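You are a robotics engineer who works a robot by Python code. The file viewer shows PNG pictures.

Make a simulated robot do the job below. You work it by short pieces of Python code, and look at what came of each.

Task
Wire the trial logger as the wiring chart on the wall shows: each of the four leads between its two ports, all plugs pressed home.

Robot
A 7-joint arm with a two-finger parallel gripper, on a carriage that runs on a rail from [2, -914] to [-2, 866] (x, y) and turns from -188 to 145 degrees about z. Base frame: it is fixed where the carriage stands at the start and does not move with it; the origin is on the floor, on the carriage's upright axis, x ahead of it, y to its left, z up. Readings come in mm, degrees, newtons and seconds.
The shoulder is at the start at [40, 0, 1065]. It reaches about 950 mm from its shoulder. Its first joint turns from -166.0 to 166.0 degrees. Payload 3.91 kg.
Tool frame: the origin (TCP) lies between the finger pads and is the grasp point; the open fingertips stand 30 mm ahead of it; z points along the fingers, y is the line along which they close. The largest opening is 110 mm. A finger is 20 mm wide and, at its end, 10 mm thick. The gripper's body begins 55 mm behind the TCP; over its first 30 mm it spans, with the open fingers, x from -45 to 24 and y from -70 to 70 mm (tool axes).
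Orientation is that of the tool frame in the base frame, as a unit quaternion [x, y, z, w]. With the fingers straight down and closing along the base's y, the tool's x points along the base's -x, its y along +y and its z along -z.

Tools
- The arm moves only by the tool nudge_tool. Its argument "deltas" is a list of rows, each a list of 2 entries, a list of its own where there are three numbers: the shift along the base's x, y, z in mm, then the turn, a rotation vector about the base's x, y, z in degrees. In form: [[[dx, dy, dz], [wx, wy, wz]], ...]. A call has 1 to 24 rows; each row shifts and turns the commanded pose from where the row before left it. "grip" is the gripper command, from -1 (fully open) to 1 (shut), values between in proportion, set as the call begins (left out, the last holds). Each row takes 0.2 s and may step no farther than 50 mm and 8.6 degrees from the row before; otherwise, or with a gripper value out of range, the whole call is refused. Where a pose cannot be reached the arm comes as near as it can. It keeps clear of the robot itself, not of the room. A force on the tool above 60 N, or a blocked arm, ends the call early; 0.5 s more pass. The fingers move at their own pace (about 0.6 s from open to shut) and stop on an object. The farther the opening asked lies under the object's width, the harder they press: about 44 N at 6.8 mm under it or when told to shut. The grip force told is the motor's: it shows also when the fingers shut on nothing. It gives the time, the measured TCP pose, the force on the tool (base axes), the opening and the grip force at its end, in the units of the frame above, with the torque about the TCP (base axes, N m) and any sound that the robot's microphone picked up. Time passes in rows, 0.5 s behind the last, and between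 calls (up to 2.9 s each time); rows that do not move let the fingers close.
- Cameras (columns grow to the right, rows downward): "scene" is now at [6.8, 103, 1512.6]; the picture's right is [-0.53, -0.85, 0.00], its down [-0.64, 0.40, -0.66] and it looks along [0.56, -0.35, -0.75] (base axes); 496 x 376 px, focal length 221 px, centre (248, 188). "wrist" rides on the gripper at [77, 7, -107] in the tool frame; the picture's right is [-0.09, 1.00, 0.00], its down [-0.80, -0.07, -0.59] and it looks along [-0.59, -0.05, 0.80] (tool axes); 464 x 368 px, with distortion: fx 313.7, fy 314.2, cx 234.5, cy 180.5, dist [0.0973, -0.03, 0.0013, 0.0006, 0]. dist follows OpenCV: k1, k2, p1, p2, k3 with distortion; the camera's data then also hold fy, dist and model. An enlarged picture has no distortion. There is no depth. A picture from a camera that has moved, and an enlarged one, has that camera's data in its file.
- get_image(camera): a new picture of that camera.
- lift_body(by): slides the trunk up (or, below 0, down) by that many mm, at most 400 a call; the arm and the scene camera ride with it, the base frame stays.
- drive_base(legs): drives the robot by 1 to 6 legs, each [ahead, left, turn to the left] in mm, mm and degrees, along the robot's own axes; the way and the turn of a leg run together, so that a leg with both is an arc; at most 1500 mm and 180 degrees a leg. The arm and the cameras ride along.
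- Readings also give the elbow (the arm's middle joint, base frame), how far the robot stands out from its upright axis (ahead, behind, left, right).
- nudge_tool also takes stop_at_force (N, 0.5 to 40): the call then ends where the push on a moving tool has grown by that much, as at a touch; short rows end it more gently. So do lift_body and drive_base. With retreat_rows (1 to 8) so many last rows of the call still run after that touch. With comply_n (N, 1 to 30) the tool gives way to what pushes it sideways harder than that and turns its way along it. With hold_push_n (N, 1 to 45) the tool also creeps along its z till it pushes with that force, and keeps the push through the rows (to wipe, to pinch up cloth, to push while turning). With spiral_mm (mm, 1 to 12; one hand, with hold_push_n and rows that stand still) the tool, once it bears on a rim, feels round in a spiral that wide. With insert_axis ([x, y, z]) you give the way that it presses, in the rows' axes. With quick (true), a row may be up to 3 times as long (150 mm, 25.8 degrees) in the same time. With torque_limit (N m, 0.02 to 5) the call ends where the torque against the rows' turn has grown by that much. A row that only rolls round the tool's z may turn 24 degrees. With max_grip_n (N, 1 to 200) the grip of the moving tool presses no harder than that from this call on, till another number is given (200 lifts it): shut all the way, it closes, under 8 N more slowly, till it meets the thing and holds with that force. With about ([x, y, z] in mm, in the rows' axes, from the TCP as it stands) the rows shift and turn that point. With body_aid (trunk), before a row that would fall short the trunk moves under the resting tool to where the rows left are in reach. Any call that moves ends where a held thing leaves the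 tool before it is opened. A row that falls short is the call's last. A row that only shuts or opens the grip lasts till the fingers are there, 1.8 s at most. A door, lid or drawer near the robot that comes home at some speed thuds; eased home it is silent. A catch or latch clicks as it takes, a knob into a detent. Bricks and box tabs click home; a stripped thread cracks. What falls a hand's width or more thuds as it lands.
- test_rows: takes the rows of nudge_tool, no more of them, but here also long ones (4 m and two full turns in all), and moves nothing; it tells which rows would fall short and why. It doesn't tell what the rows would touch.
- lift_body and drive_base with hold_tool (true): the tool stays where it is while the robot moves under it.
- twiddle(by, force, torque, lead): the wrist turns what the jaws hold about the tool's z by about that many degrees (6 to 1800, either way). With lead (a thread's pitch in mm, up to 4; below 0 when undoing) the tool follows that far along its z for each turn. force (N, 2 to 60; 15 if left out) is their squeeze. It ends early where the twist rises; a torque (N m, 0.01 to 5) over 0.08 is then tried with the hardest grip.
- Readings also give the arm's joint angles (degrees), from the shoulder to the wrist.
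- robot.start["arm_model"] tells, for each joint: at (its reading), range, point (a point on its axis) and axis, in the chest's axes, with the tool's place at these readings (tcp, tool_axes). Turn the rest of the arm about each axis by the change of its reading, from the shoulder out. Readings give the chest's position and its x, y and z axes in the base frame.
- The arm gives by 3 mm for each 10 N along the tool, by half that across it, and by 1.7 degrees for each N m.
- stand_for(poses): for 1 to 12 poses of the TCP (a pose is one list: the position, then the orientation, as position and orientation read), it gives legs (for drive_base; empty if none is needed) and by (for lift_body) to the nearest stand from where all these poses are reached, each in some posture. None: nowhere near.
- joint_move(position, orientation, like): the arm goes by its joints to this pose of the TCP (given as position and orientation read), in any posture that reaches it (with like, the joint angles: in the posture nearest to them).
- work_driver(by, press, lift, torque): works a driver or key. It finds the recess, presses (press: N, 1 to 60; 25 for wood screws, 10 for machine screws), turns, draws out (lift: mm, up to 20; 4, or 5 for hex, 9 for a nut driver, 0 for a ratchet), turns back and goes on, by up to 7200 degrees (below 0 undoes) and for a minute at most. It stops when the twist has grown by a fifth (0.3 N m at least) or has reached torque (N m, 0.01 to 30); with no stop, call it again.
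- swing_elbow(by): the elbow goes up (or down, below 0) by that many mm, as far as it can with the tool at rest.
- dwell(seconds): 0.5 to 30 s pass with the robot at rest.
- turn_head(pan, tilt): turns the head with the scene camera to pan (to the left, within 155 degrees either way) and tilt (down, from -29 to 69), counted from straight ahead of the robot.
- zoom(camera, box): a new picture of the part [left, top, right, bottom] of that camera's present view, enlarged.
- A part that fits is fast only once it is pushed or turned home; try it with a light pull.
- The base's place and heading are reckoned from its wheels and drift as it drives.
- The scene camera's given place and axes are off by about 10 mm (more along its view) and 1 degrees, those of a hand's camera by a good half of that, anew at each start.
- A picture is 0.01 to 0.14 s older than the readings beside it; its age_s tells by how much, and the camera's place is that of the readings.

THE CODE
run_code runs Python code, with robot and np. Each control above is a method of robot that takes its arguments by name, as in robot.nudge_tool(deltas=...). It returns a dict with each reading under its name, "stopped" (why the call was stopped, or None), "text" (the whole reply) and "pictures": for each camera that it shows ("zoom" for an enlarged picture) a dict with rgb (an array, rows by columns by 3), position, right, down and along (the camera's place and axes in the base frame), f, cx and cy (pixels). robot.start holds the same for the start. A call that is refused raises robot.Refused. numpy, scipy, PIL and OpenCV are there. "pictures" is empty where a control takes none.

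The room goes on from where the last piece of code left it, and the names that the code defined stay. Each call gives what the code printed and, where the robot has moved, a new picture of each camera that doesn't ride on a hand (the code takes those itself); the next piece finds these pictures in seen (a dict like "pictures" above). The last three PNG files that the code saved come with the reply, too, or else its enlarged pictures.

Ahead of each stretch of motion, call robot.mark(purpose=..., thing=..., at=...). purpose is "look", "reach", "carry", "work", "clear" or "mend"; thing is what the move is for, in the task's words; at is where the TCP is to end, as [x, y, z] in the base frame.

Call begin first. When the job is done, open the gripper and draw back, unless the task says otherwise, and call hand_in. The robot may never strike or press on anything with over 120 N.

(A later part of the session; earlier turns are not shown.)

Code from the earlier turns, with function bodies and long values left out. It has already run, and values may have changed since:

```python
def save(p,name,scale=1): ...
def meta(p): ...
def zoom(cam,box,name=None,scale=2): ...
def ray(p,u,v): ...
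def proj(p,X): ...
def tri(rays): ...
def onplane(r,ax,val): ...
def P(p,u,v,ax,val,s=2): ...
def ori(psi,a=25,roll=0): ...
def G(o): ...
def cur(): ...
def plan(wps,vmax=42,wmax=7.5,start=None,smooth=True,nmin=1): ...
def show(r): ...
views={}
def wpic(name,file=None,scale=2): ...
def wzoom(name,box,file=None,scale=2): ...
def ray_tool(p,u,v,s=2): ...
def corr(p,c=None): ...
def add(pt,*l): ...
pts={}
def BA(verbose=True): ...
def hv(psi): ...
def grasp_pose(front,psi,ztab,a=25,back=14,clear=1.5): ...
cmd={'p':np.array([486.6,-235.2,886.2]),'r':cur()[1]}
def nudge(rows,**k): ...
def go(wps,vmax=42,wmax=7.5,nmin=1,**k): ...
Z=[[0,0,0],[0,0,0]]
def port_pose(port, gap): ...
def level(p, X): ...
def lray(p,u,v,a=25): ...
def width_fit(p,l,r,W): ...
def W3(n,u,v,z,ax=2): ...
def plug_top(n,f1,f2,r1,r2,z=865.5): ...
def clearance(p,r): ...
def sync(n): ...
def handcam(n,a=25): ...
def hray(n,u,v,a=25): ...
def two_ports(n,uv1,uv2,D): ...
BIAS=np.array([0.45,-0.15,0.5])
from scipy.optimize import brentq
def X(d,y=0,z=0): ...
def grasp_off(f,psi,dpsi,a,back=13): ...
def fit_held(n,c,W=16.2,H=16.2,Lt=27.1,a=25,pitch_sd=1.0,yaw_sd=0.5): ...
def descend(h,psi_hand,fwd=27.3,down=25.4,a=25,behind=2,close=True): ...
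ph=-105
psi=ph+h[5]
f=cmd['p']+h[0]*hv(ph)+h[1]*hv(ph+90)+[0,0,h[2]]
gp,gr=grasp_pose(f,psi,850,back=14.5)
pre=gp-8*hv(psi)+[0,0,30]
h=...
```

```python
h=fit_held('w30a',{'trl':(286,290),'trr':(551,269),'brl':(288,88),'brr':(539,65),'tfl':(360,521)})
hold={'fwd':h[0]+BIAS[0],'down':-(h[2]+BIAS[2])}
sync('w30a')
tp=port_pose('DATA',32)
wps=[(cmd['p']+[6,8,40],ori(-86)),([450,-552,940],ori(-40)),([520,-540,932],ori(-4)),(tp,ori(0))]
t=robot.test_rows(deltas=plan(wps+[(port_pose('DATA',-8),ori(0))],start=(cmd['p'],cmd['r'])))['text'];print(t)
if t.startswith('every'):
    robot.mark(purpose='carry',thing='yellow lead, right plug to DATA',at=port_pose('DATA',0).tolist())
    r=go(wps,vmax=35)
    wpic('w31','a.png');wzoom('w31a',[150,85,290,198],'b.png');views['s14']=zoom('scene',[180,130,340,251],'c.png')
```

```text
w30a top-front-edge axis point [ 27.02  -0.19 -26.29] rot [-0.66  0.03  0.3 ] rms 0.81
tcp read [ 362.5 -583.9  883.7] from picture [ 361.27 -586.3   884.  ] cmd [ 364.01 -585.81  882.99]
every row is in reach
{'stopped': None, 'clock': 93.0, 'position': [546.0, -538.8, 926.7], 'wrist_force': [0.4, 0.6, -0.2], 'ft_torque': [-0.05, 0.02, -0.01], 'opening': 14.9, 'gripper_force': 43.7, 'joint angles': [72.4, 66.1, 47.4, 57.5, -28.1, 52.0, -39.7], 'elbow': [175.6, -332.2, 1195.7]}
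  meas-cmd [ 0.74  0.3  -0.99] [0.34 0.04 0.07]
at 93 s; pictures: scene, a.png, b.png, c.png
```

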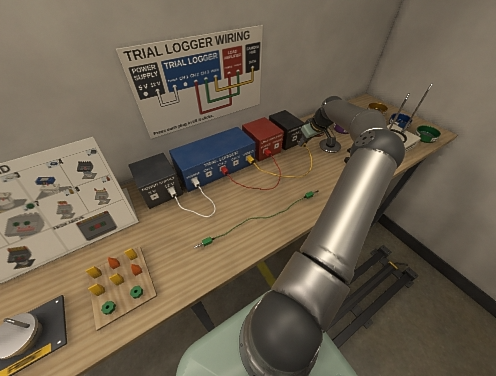

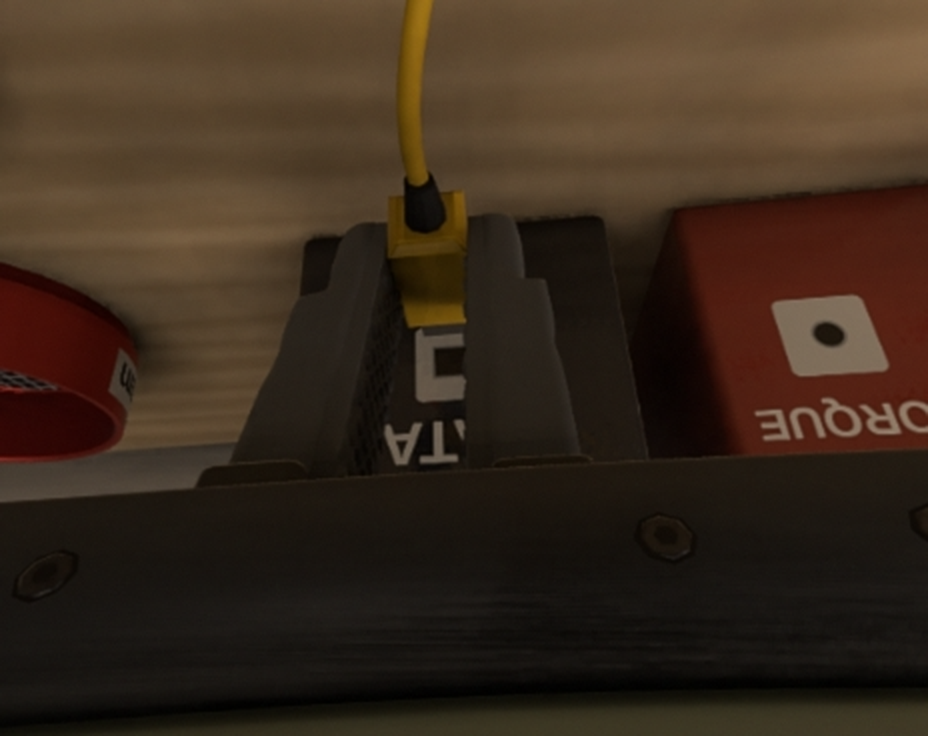

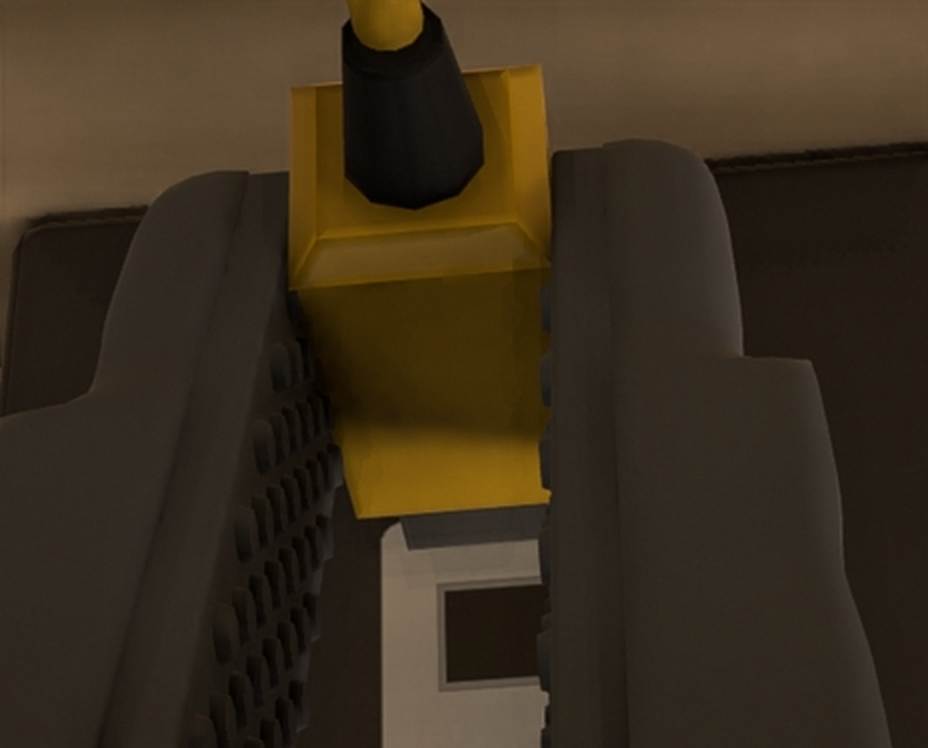

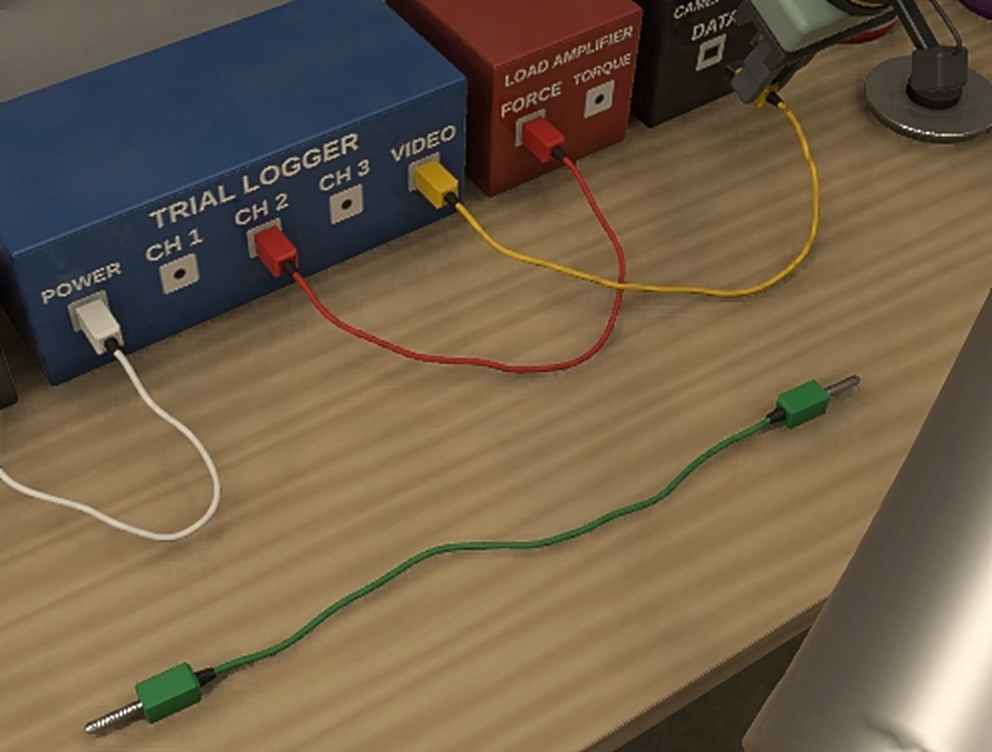

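```python
sync('w31a')
h=fit_held('w31a',{'trl':(288,289),'trr':(552,267),'brl':(291,87),'brr':(541,64),'tfl':(357,519)})
r1=hray('w31',828,333);ra,rb=hray('w31a',444,591),hray('w31a',446,683)
print('spacing',pts['TORQUE'][1]-pts['DATA'][1])
for x in (58,59,60,61): print(x,onplane(r1,0,x),onplane(ra,0,x),onplane(rb,0,x))
print('expected',605.7-cmd['p'][0],'plug',h[:3]+BIAS,'blade corner',onplane(hray('w31a',408,550),2,h[2]+BIAS[2]+4))
views['s15']=zoom('scene',[295,182,328,207],'a.png');views['s16']=zoom('scene',[188,230,221,255],'b.png')
```

```text
tcp read [ 546.  -538.8  926.7] from picture [ 545.47 -537.88  927.92] cmd [ 545.26 -539.1   927.69]
w31a top-front-edge axis point [ 27.28  -0.35 -26.58] rot [-0.66 -0.02 -0.21] rms 0.61
spacing 102.88644892286442
58 [ 58.   102.32 -25.98] [ 58.    -5.86 -29.27] [ 58.    -5.76 -20.25]
59 [ 59.   102.88 -26.52] [ 59.    -5.98 -29.83] [ 59.    -5.88 -20.76]
60 [ 60.   103.44 -27.07] [ 60.   -6.1 -30.4] [ 60.    -6.   -21.26]
61 [ 61.   104.   -27.61] [ 61.    -6.22 -30.96] [ 61.    -6.13 -21.77]
expected 59.96339696829898 plug [ 27.73  -0.5  -26.08] blade corner [ 38.41  -6.26 -22.08]
at 93 s; pictures: a.png, b.png
```

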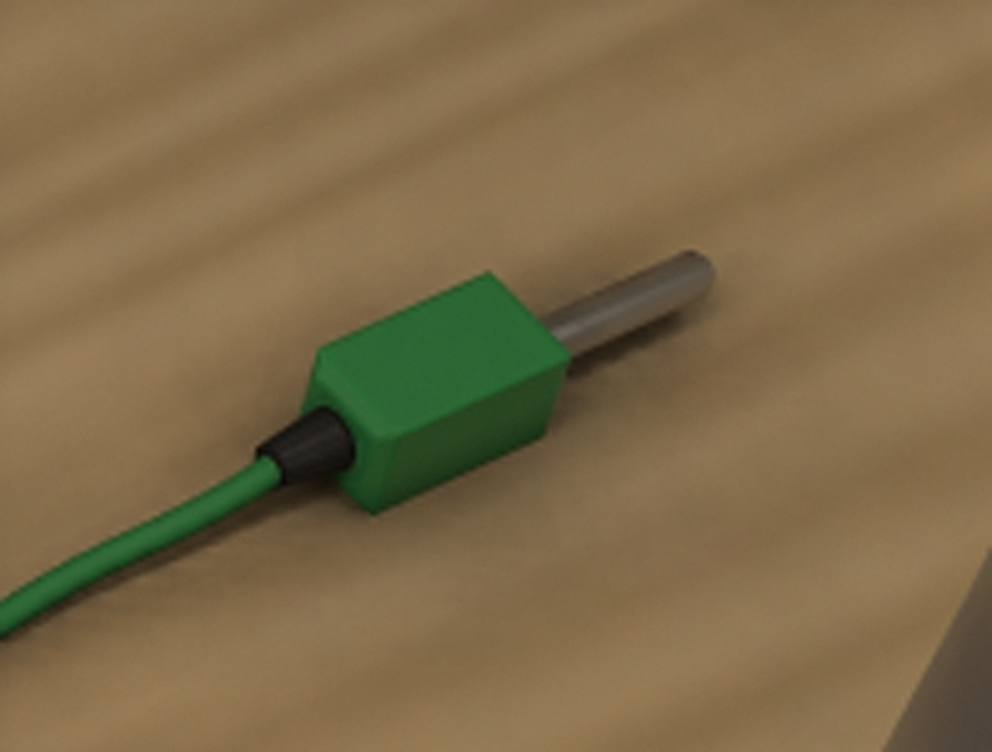

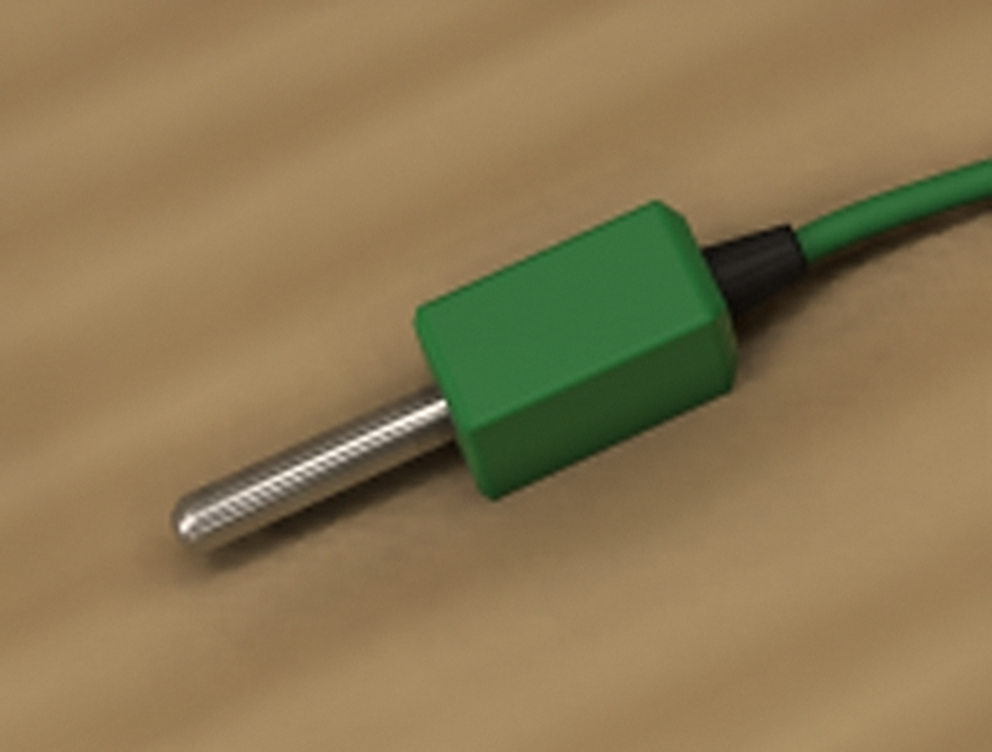

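```python
robot.mark(purpose='work',thing='yellow lead, plug into DATA',at=port_pose('DATA',0).tolist())
r=nudge([X(4,0.4,0.15),X(4,0.4,0.15),X(4),X(4)]+[X(2)]*8+[X(1.5)]*4,stop_at_force=20)
if 'snap' in r['text']:
    d=(-r['wrist_force'][0]+3.5)/2.5/2
    r=nudge([X(-d,0.1,0.1),X(-d,0.1,0.1),Z,Z])
wpic('w32','a.png');
```

```text
{'stopped': None, 'clock': 96.5, 'position': [580.1, -539.1, 928.5], 'wrist_force': [-13.8, 6.0, 2.4], 'ft_torque': [0.18, 0.22, 0.15], 'opening': 14.9, 'gripper_force': 43.7, 'joint angles': [66.3, 69.7, 46.4, 47.0, -28.0, 57.0, -40.3], 'elbow': [214.6, -324.1, 1173.9]}
  | heard: snap
  meas-cmd [-3.64 -1.56  0.89] [0.12 0.58 0.5 ]
{'stopped': None, 'clock': 97.4, 'position': [579.7, -538.8, 928.1], 'wrist_force': [3.6, 0.4, -0.6], 'ft_torque': [0.02, -0.05, 0.01], 'opening': 14.9, 'gripper_force': 43.8, 'joint angles': [67.1, 69.0, 46.5, 49.0, -27.8, 55.3, -40.0], 'elbow': [209.3, -324.8, 1175.5]}
  | mean force: [2.51, -0.19, -0.96]
  meas-cmd [ 2.88 -1.46  0.29] [-0.19 -0.11  0.31]
at 97 s; pictures: scene, a.png
```

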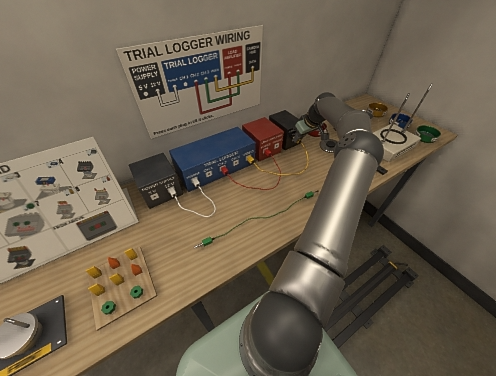

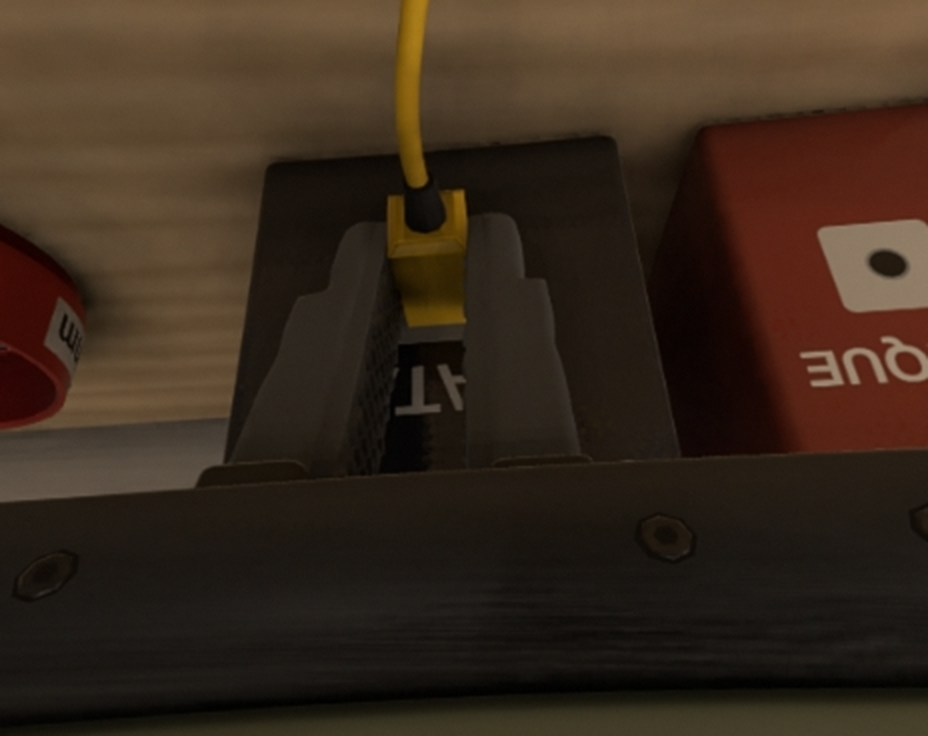

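```python
f,psi=plug_top('s15',(489,271),(572,355),(318,352),(388,436))
gp,gr=grasp_pose(f,psi,850,back=14.5);pre=gp-10*hv(psi)+[0,0,34];print(gp)
wps=[([562,-538,960],ori(0)),([450,-455,968],ori(-50)),([352,-378,945],ori(psi+5)),(pre,gr)]
t=robot.test_rows(deltas=plan(wps+[(gp,gr)],start=(cmd['p'],cmd['r'])))['text'];print(t)
if t.startswith('every'):
    robot.mark(purpose='clear',thing='yellow lead, plug in DATA',at=[562,-538,960])
    r=nudge([Z],grip=G(40))
    robot.mark(purpose='reach',thing='green lead, right plug',at=gp.tolist())
    r=go(wps,vmax=38)
    wpic('w33','a.png');wzoom('w33a',[140,45,280,158],'b.png');
```

```text
front [ 338.99 -407.94  865.5 ] psi -94.2 len 28.1 widths 16.0 15.1
[ 340.96 -380.84  882.92]
every row is in reach
{'stopped': None, 'clock': 98.0, 'position': [576.4, -538.2, 927.9], 'wrist_force': [0.0, 1.0, -1.3], 'ft_torque': [0.01, 0.01, -0.01], 'opening': 39.6, 'gripper_force': 0.0, 'joint angles': [67.3, 69.0, 46.5, 49.3, -27.8, 55.1, -40.1], 'elbow': [203.3, -325.0, 1176.5]}
  | mean force: [0.95, -0.08, -0.24]
  meas-cmd [-0.42 -0.86  0.09] [-0.16 -0.11  0.2 ]
{'stopped': None, 'clock': 101.5, 'position': [342.1, -372.3, 916.6], 'wrist_force': [-0.1, 0.1, 0.0], 'ft_torque': [-0.01, -0.01, 0.02], 'opening': 39.6, 'gripper_force': 0.1, 'joint angles': [30.3, 26.9, -14.5, 122.6, -40.5, 20.1, 88.4], 'elbow': [213.7, -110.9, 1386.9]}
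  meas-cmd [ 0.41 -1.44 -0.32] [0.16 0.3  0.28]
at 101 s; pictures: scene, a.png, b.png
```

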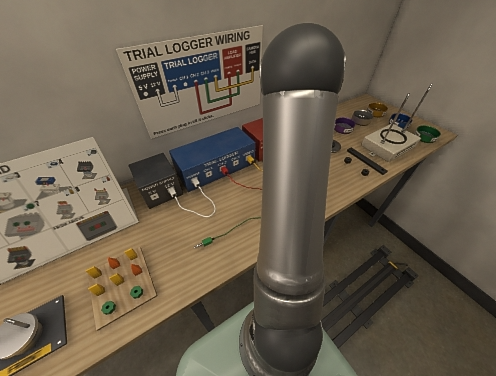

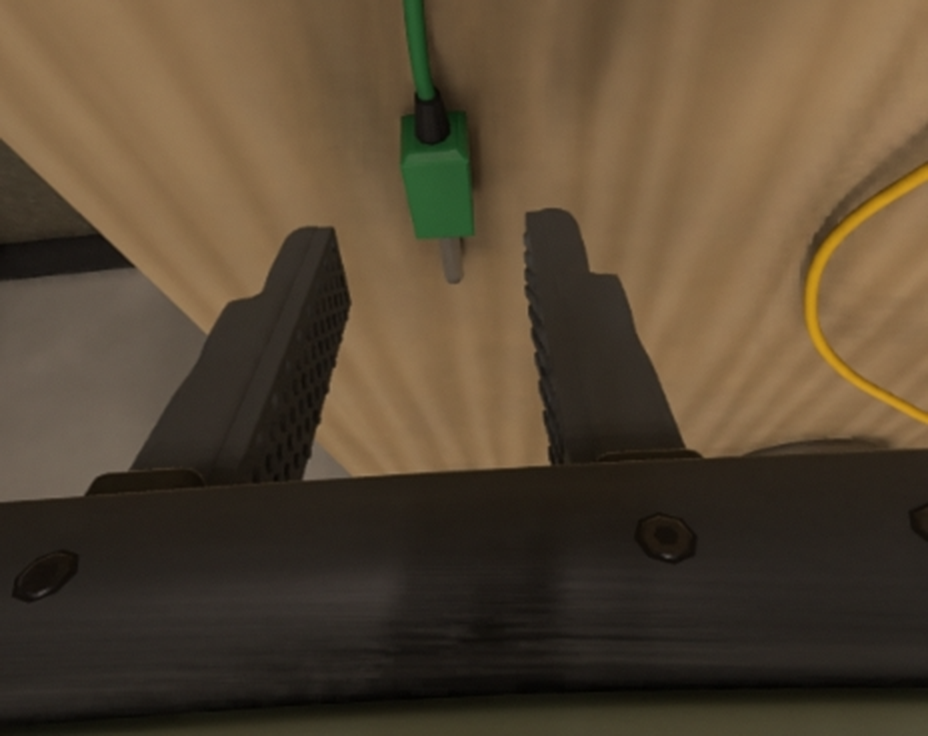

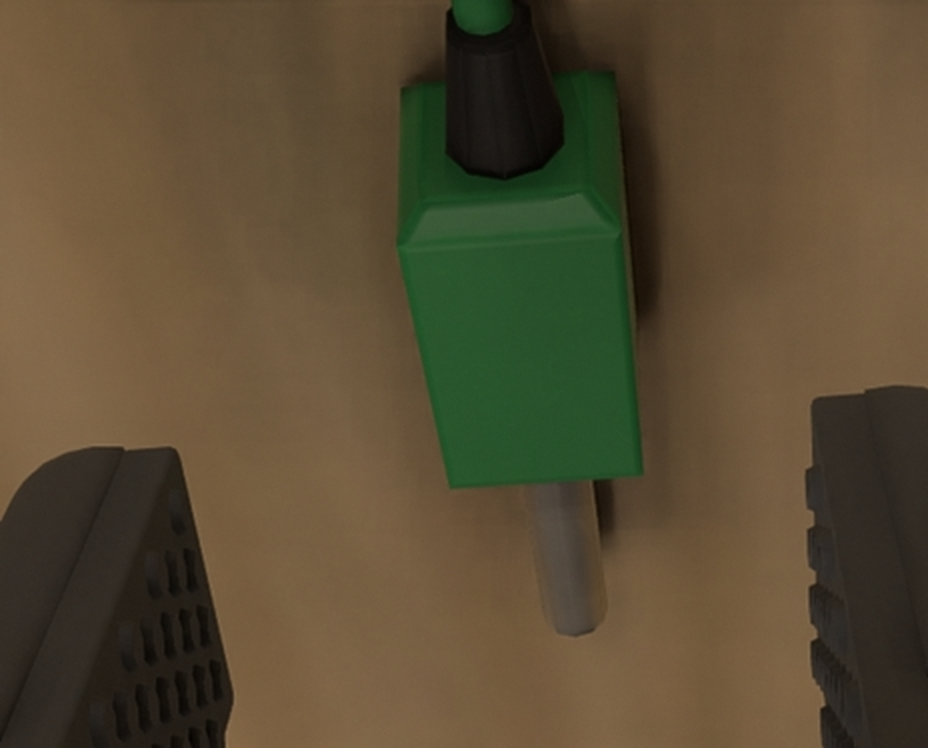

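```python
h=fit_held('w33a',{'trl':(397,247),'trr':(622,232),'brl':(402,88),'brr':(615,71),'tfl':(450,489),'tfr':(644,475)},yaw_sd=20)
sync('w33a')
r=descend(h,psi,down=25.5)
wpic('w34','a.png');wzoom('w34a',[150,85,290,198],'b.png');
```

```text
w33a top-front-edge axis point [ 35.46   0.3  -59.64] rot [ 0.21  0.17 -0.61] rms 0.58
tcp read [ 342.1 -372.3  916.6] from picture [ 342.02 -373.14  917.29] cmd [ 341.69 -370.86  916.92]
target [ 342.07 -380.91  882.81]
{'stopped': None, 'clock': 103.3, 'position': [342.2, -378.2, 882.6], 'wrist_force': [-0.6, 0.0, 0.2], 'ft_torque': [0.01, 0.0, 0.01], 'opening': 39.6, 'gripper_force': 0.0, 'joint angles': [27.8, 32.5, -18.4, 122.0, -42.0, 14.9, 92.5], 'elbow': [242.3, -118.6, 1368.3]}
  meas-cmd [ 0.13  2.71 -0.21] [-0.1  -0.   -0.12]
{'stopped': None, 'clock': 103.9, 'position': [342.1, -378.2, 882.6], 'wrist_force': [-0.3, 0.6, -0.4], 'ft_torque': [-0.01, 0.01, 0.0], 'opening': 14.7, 'gripper_force': 44.1, 'joint angles': [27.8, 32.5, -18.4, 122.0, -42.0, 14.9, 92.5], 'elbow': [242.3, -118.6, 1368.3]}
  | mean force: [-0.1, -0.09, 0.12]
  meas-cmd [ 0.03  2.71 -0.21] [-0.1  -0.04 -0.28]
at 104 s; pictures: scene, a.png, b.png
```

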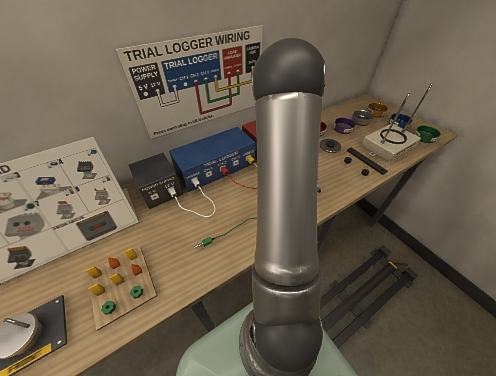

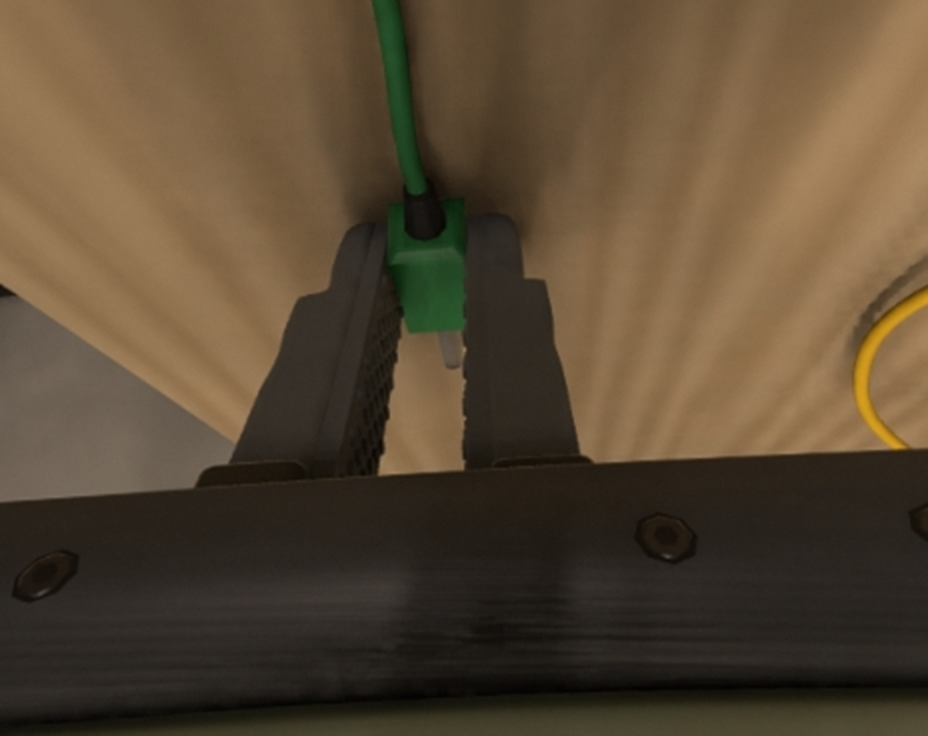

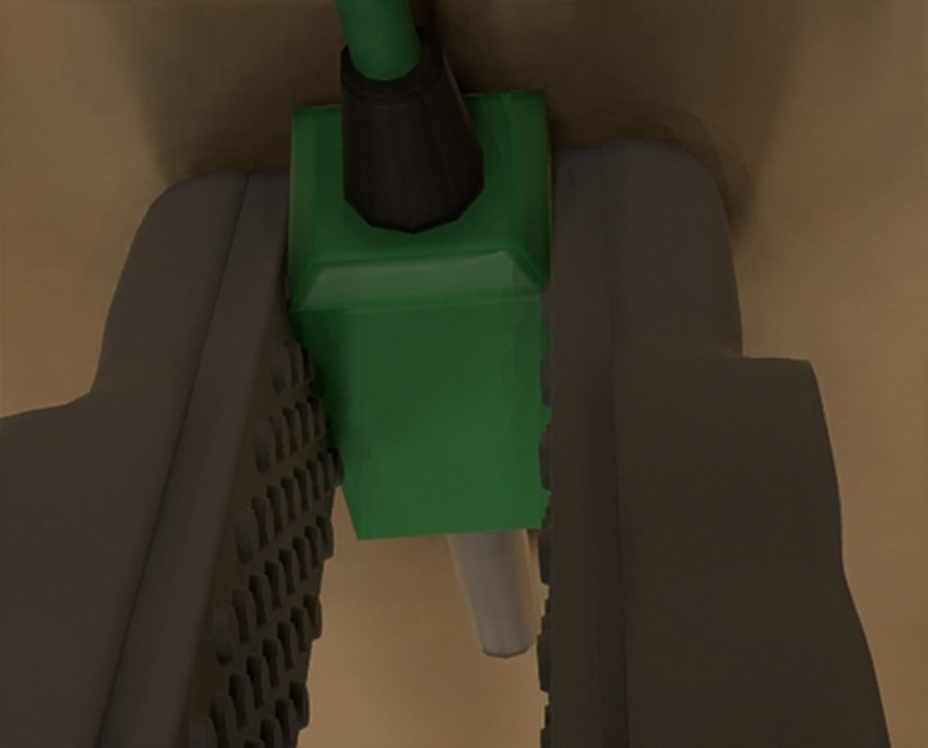

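```python
h=fit_held('w34a',{'trl':(289,311),'brl':(293,109),'brr':(544,89),'tfl':(358,540)})
hold={'fwd':h[0]+BIAS[0],'down':-(h[2]+BIAS[2])}
sync('w34a')
tp=port_pose('TORQUE',45)
wps=[(cmd['p']+[4,-4,50],ori(-88)),([410,-410,985],ori(-55)),([490,-434,970],ori(-12)),([520,-436,940],ori(-2)),(tp,ori(0))]
t=robot.test_rows(deltas=plan(wps+[(port_pose('TORQUE',-8),ori(0))],start=(cmd['p'],cmd['r'])))['text'];print(t)
if t.startswith('every'):
    robot.mark(purpose='carry',thing='green lead, right plug to TORQUE',at=port_pose('TORQUE',0).tolist())
    r=go(wps,vmax=30)
    wpic('w35','a.png');wzoom('w35a',[150,85,290,198],'b.png');views['s17']=zoom('scene',[180,130,340,251],'c.png')
```

```text
w34a top-front-edge axis point [ 28.03  -0.37 -25.16] rot [-0.4  -0.46 -0.31] rms 0.45
tcp read [ 342.1 -378.2  882.6] from picture [ 340.33 -379.43  883.14] cmd [ 342.07 -380.91  882.81]
every row is in reach
{'stopped': None, 'clock': 107.6, 'position': [532.1, -435.1, 927.5], 'wrist_force': [-0.1, 0.0, -0.3], 'ft_torque': [-0.01, -0.06, -0.01], 'opening': 14.7, 'gripper_force': 44.3, 'joint angles': [76.6, 54.7, 48.3, 84.8, -31.5, 37.6, -26.7], 'elbow': [140.2, -309.2, 1263.9]}
  meas-cmd [0.93 1.12 0.9 ] [0.11 0.04 0.02]
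at 108 s; pictures: scene, a.png, b.png, c.png
```

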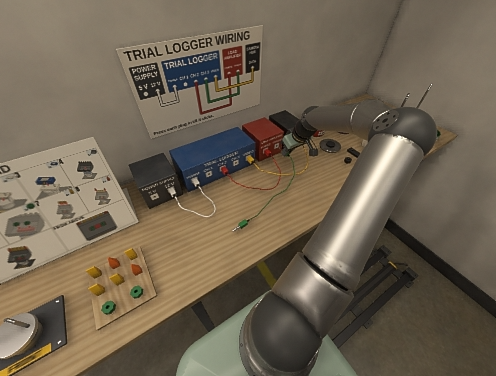

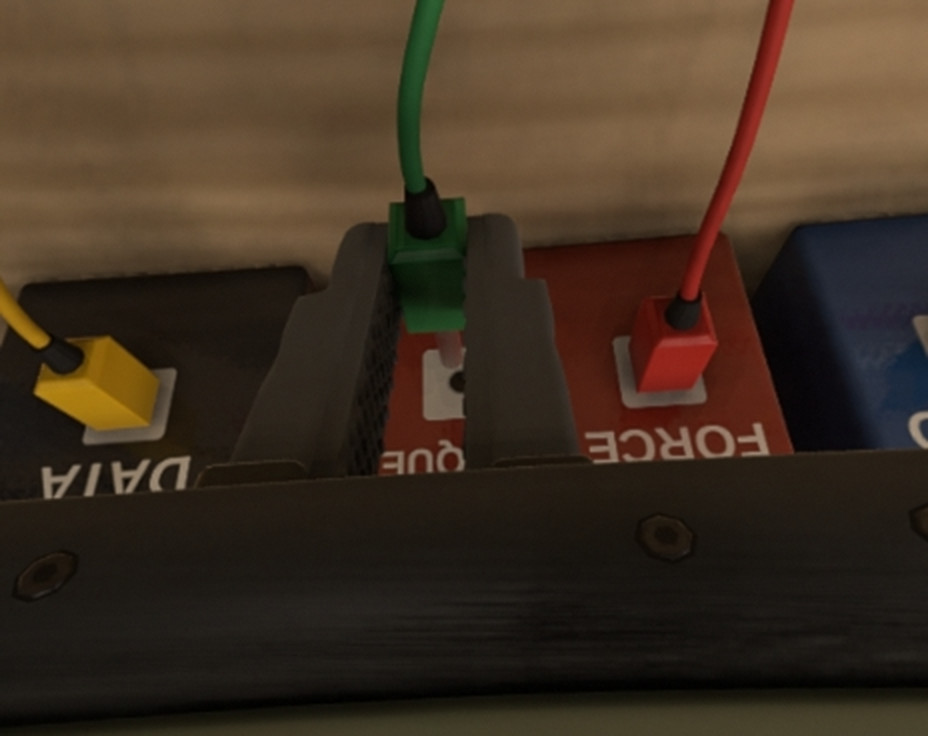

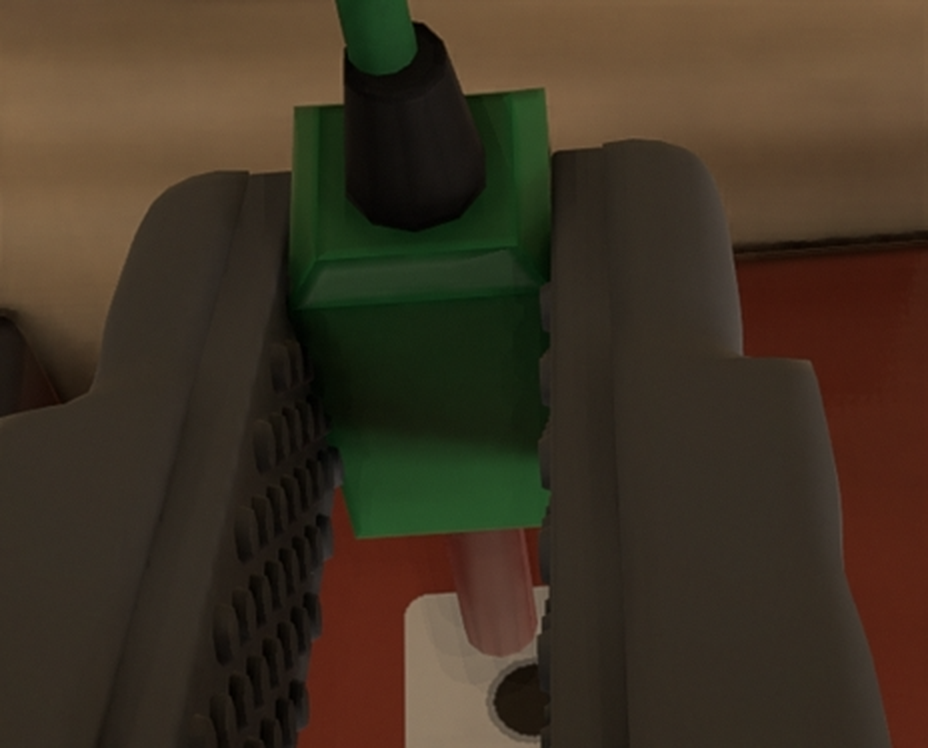

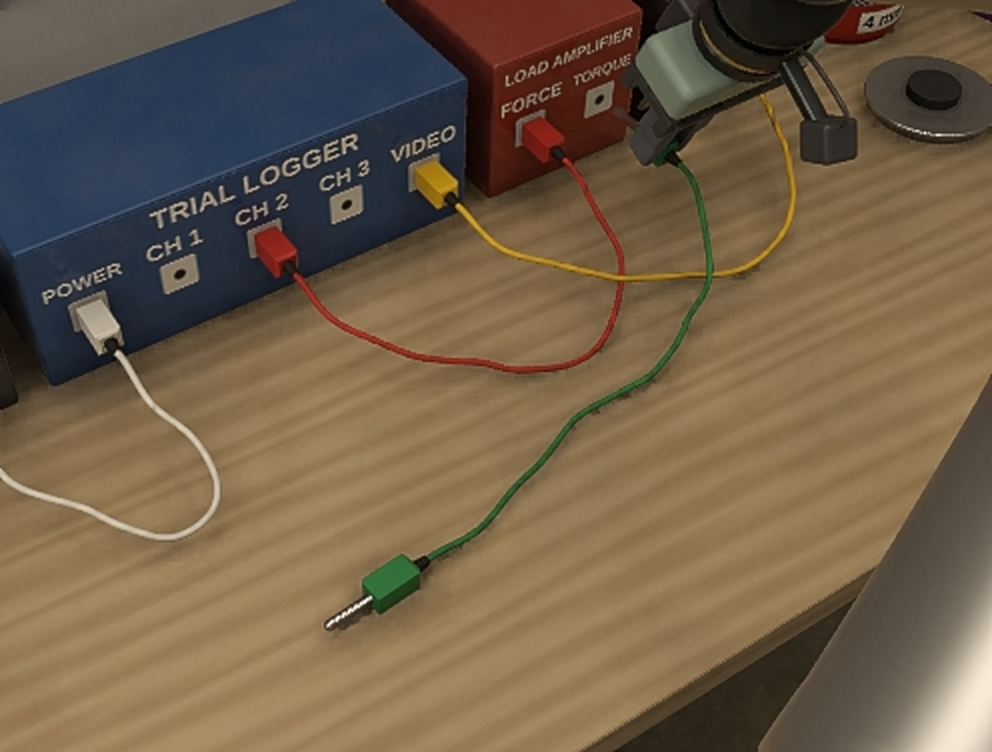

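```python
sync('w35a')
h=fit_held('w35a',{'trl':(290,309),'brl':(294,107),'brr':(544,88),'tfl':(357,539)})
r0,r1,r2=hray('w35a',533,700),hray('w35',664,405),hray('w35',123,442.5)
D=pts['FORCE'][1]-pts['DATA'][1]
x=brentq(lambda x:np.linalg.norm(onplane(r1,0,x)-onplane(r2,0,x))-D,0,200);print(D,onplane(r0,0,x),onplane(r1,0,x),onplane(r2,0,x))
print(onplane(r0,0,605.7-cmd['p'][0]),'plug',h[:3]+BIAS)
q=handcam('w35a')
print(proj(q,h[:3]+BIAS+[30,0,2.2])*2)
print('pin centre line',onplane(hray('w35a',501,630),2,h[2]+BIAS[2]))
```

```text
tcp read [ 532.1 -435.1  927.5] from picture [ 531.37 -436.03  926.85] cmd [ 531.17 -436.22  926.6 ]
w35a top-front-edge axis point [ 28.08  -0.44 -25.28] rot [-0.46 -0.58 -0.54] rms 0.59
162.96905893575587 [ 74.33   0.43 -26.16] [ 74.33  60.15 -14.42] [  74.33 -102.82  -13.56]
[ 73.97   0.46 -25.98] plug [ 28.53  -0.59 -24.78]
[505.69 657.19]
pin centre line [ 57.54  -0.89 -24.78]
at 108 s; pictures: none, as the robot has not moved
```

```python
robot.mark(purpose='work',thing='green lead, plug into TORQUE',at=port_pose('TORQUE',0).tolist())
r=nudge([X(4,0.6,-0.6),X(4,0.6,-0.6),X(4)]+[X(2)]*3+[X(4)]*5+[X(2.7)]*3+[X(1.5)]*4,stop_at_force=20)
if 'snap' in r['text']:
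    d=(-r['wrist_force'][0]+3.5)/2.5/2
    r=nudge([X(-d,0.1,0.1),X(-d,0.1,0.1),Z,Z])
wpic('w36','a.png');views['s18']=zoom('scene',[205,185,287,247],'b.png')
```

```text
{'stopped': None, 'clock': 111.4, 'position': [577.9, -434.1, 926.9], 'wrist_force': [-13.7, 4.0, 1.5], 'ft_torque': [0.06, 0.14, 0.16], 'opening': 14.7, 'gripper_force': 44.0, 'joint angles': [69.6, 58.4, 46.6, 75.3, -31.3, 41.8, -26.0], 'elbow': [182.2, -305.8, 1245.1]}
  | heard: snap
  meas-cmd [-5.93  0.26  0.93] [0.37 0.47 0.44]
{'stopped': None, 'clock': 112.3, 'position': [577.7, -434.0, 926.6], 'wrist_force': [1.0, 2.1, -0.1], 'ft_torque': [0.07, 0.02, 0.07], 'opening': 14.7, 'gripper_force': 43.8, 'joint angles': [70.0, 58.1, 46.6, 76.2, -31.3, 40.7, -26.0], 'elbow': [180.3, -305.7, 1245.3]}
  | mean force: [0.54, 1.19, -0.75]
  meas-cmd [0.75 0.16 0.43] [-0.05 -0.    0.22]
at 112 s; pictures: scene, a.png, b.png
```

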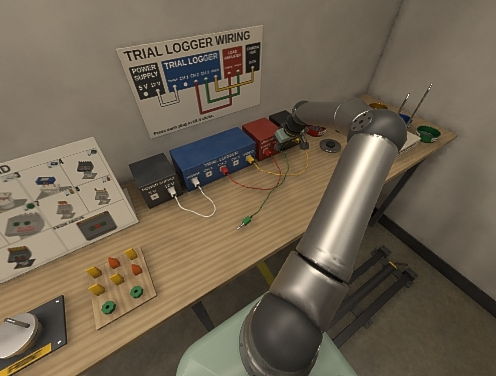

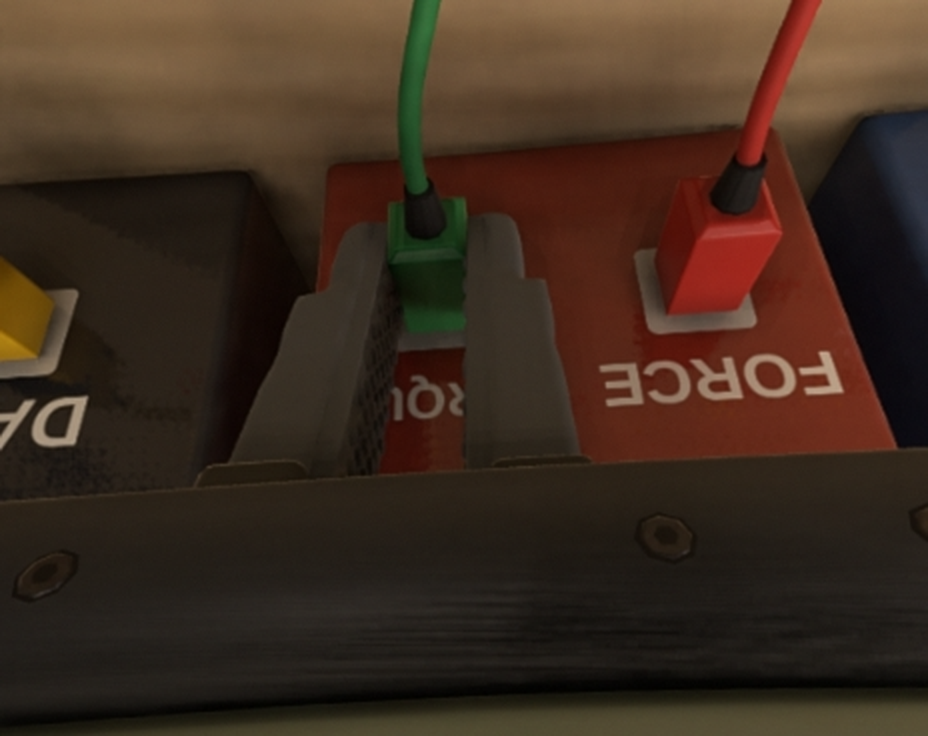

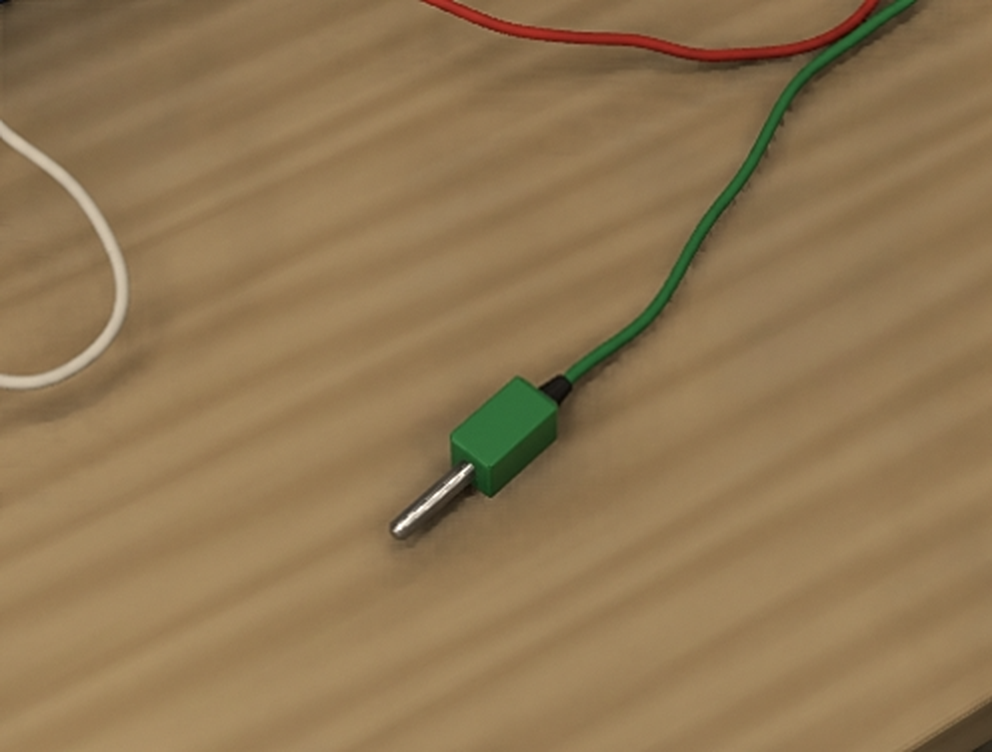

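```python
r=nudge([X(-1.2,0.3,0),Z,Z])
f,psi=plug_top('s18',(453,435),(491,463),(519,376),(557,404))
gp,gr=grasp_pose(f,psi,850,back=14.5);pre=gp-10*hv(psi)+[0,0,34];print(gp)
wps=[([560,-434,962],ori(0)),([460,-290,972],ori(52)),([pre[0]+8,pre[1]-15,945],ori(psi-5)),(pre,gr)]
t=robot.test_rows(deltas=plan(wps+[(gp,gr)],start=(cmd['p'],cmd['r'])))['text'];print(t)
if t.startswith('every') and r['wrist_force'][0]>2:
    robot.mark(purpose='clear',thing='green lead, plug in TORQUE',at=[560,-434,962])
    r=nudge([Z],grip=G(38))
    robot.mark(purpose='reach',thing='green lead, left plug',at=gp.tolist())
    r=go(wps,vmax=38)
    wpic('w37','a.png');wzoom('w37a',[140,45,280,158],'b.png');
```

```text
{'stopped': None, 'clock': 113.0, 'position': [577.5, -434.0, 925.7], 'wrist_force': [7.0, -0.5, -0.1], 'ft_torque': [-0.01, -0.09, -0.01], 'opening': 14.7, 'gripper_force': 43.4, 'joint angles': [70.2, 57.9, 46.6, 76.8, -31.4, 40.0, -25.9], 'elbow': [181.1, -305.3, 1245.2]}
  | mean force: [5.68, -0.96, -0.2]
  meas-cmd [ 1.75 -0.14 -0.47] [-0.05 -0.47  0.22]
front [ 366.27 -119.16  865.5 ] psi 104.5 len 27.2 widths 14.2 14.4
[ 373.06 -145.48  882.92]
every row is in reach
{'stopped': None, 'clock': 114.0, 'position': [577.4, -434.1, 925.6], 'wrist_force': [-0.7, -0.5, 0.2], 'ft_torque': [-0.04, -0.02, -0.01], 'opening': 37.5, 'gripper_force': 0.1, 'joint angles': [70.1, 57.9, 46.6, 76.6, -31.3, 40.0, -25.9], 'elbow': [179.1, -307.7, 1243.7]}
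  | mean force: [0.55, 0.28, 0.17]
  meas-cmd [ 1.65 -0.24 -0.57] [-0.05 -0.47  0.22]
{'stopped': None, 'clock': 117.9, 'position': [378.8, -154.7, 916.7], 'wrist_force': [0.6, -0.9, -0.2], 'ft_torque': [0.03, -0.02, -0.01], 'opening': 37.5, 'gripper_force': 0.1, 'joint angles': [89.0, 60.4, 75.6, 120.3, -41.2, 63.5, -94.5], 'elbow': [83.5, -335.0, 1244.6]}
  meas-cmd [ 3.24  0.46 -0.22] [0.18 0.26 0.24]
at 118 s; pictures: scene, a.png, b.png
```

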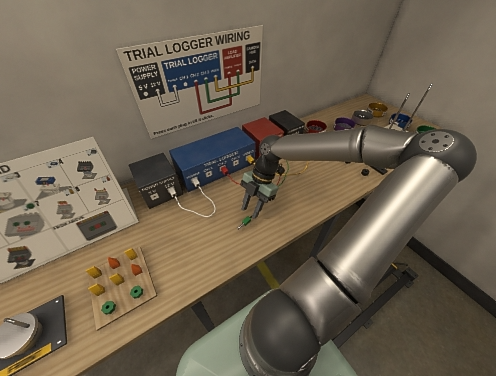

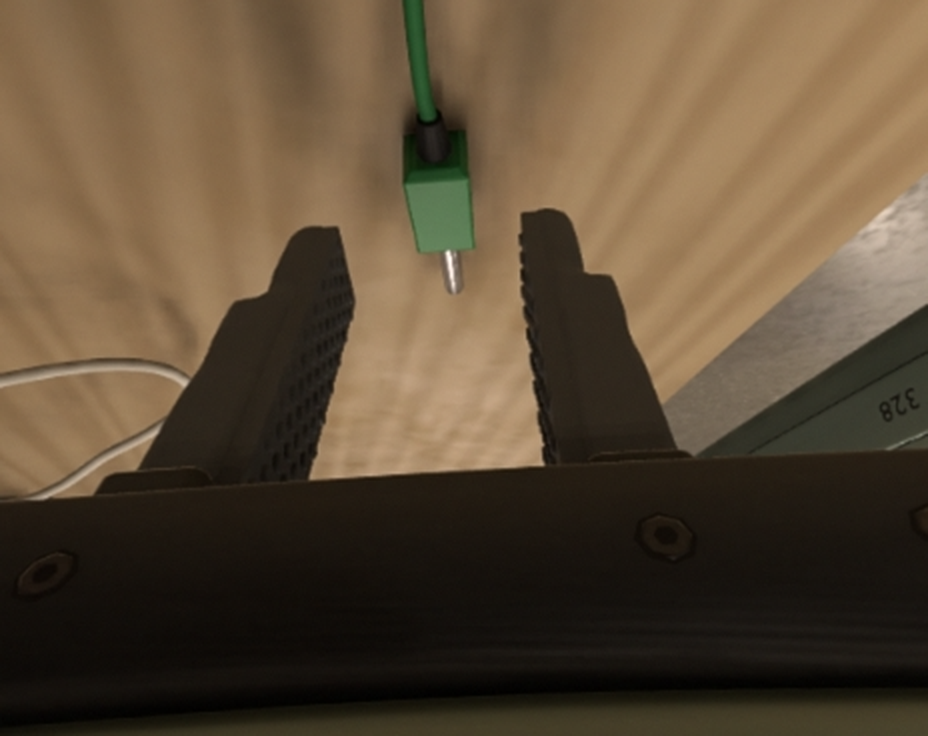

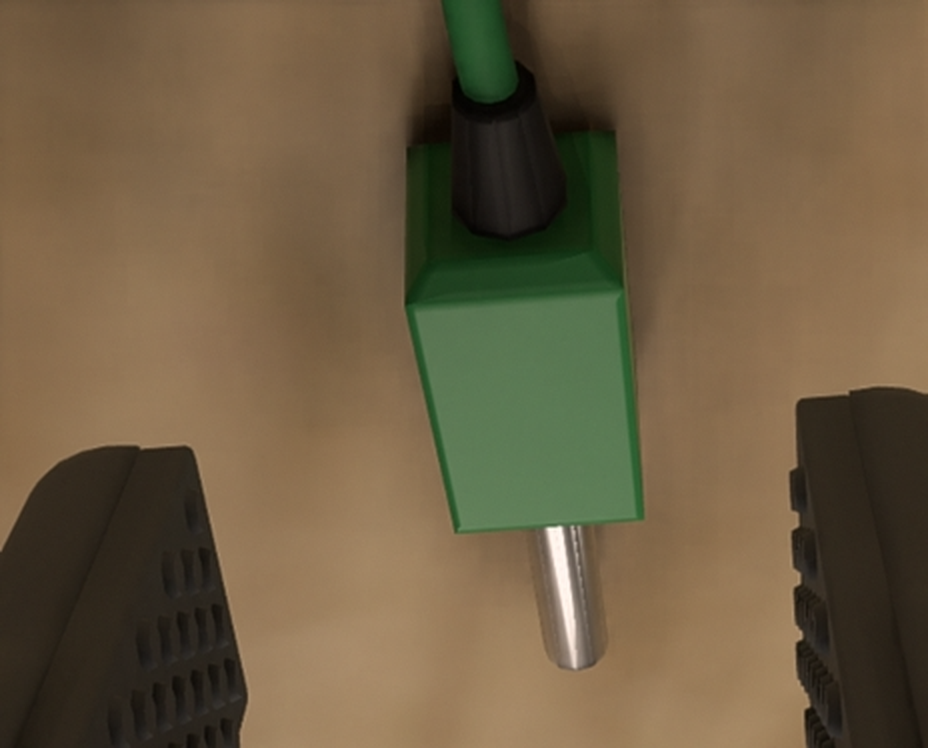

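```python
h=fit_held('w37a',{'trl':(405,305),'trr':(624,289),'brl':(408,146),'brr':(615,130),'tfl':(455,533),'tfr':(644,519)},yaw_sd=20)
sync('w37a')
r=descend(h,psi,down=25.5)
wpic('w38','a.png');wzoom('w38a',[150,85,290,198],'b.png');
```

```text
w37a top-front-edge axis point [ 40.44  -0.1  -59.  ] rot [-0.17  0.23 -0.76] rms 0.66
tcp read [ 378.8 -154.7  916.7] from picture [ 375.23 -154.72  915.52] cmd [ 375.56 -155.16  916.92]
target [ 373.53 -142.03  882.61]
{'stopped': None, 'clock': 119.9, 'position': [374.6, -143.0, 883.5], 'wrist_force': [0.4, -1.4, 0.1], 'ft_torque': [-0.01, -0.04, 0.01], 'opening': 37.5, 'gripper_force': 0.1, 'joint angles': [87.2, 61.6, 71.5, 123.1, -44.7, 57.7, -91.7], 'elbow': [93.9, -339.1, 1237.7]}
  meas-cmd [ 1.07 -0.97  0.89] [-0.13 -0.19 -0.18]
{'stopped': None, 'clock': 120.5, 'position': [374.6, -143.0, 883.5], 'wrist_force': [0.4, 0.1, 1.6], 'ft_torque': [0.03, 0.02, 0.0], 'opening': 14.7, 'gripper_force': 44.2, 'joint angles': [87.2, 61.6, 71.5, 123.1, -44.7, 57.7, -91.8], 'elbow': [93.9, -339.1, 1237.7]}
  | mean force: [0.06, 0.03, -0.14]
  meas-cmd [ 1.07 -0.97  0.89] [-0.13 -0.19 -0.18]
at 120 s; pictures: scene, a.png, b.png
```

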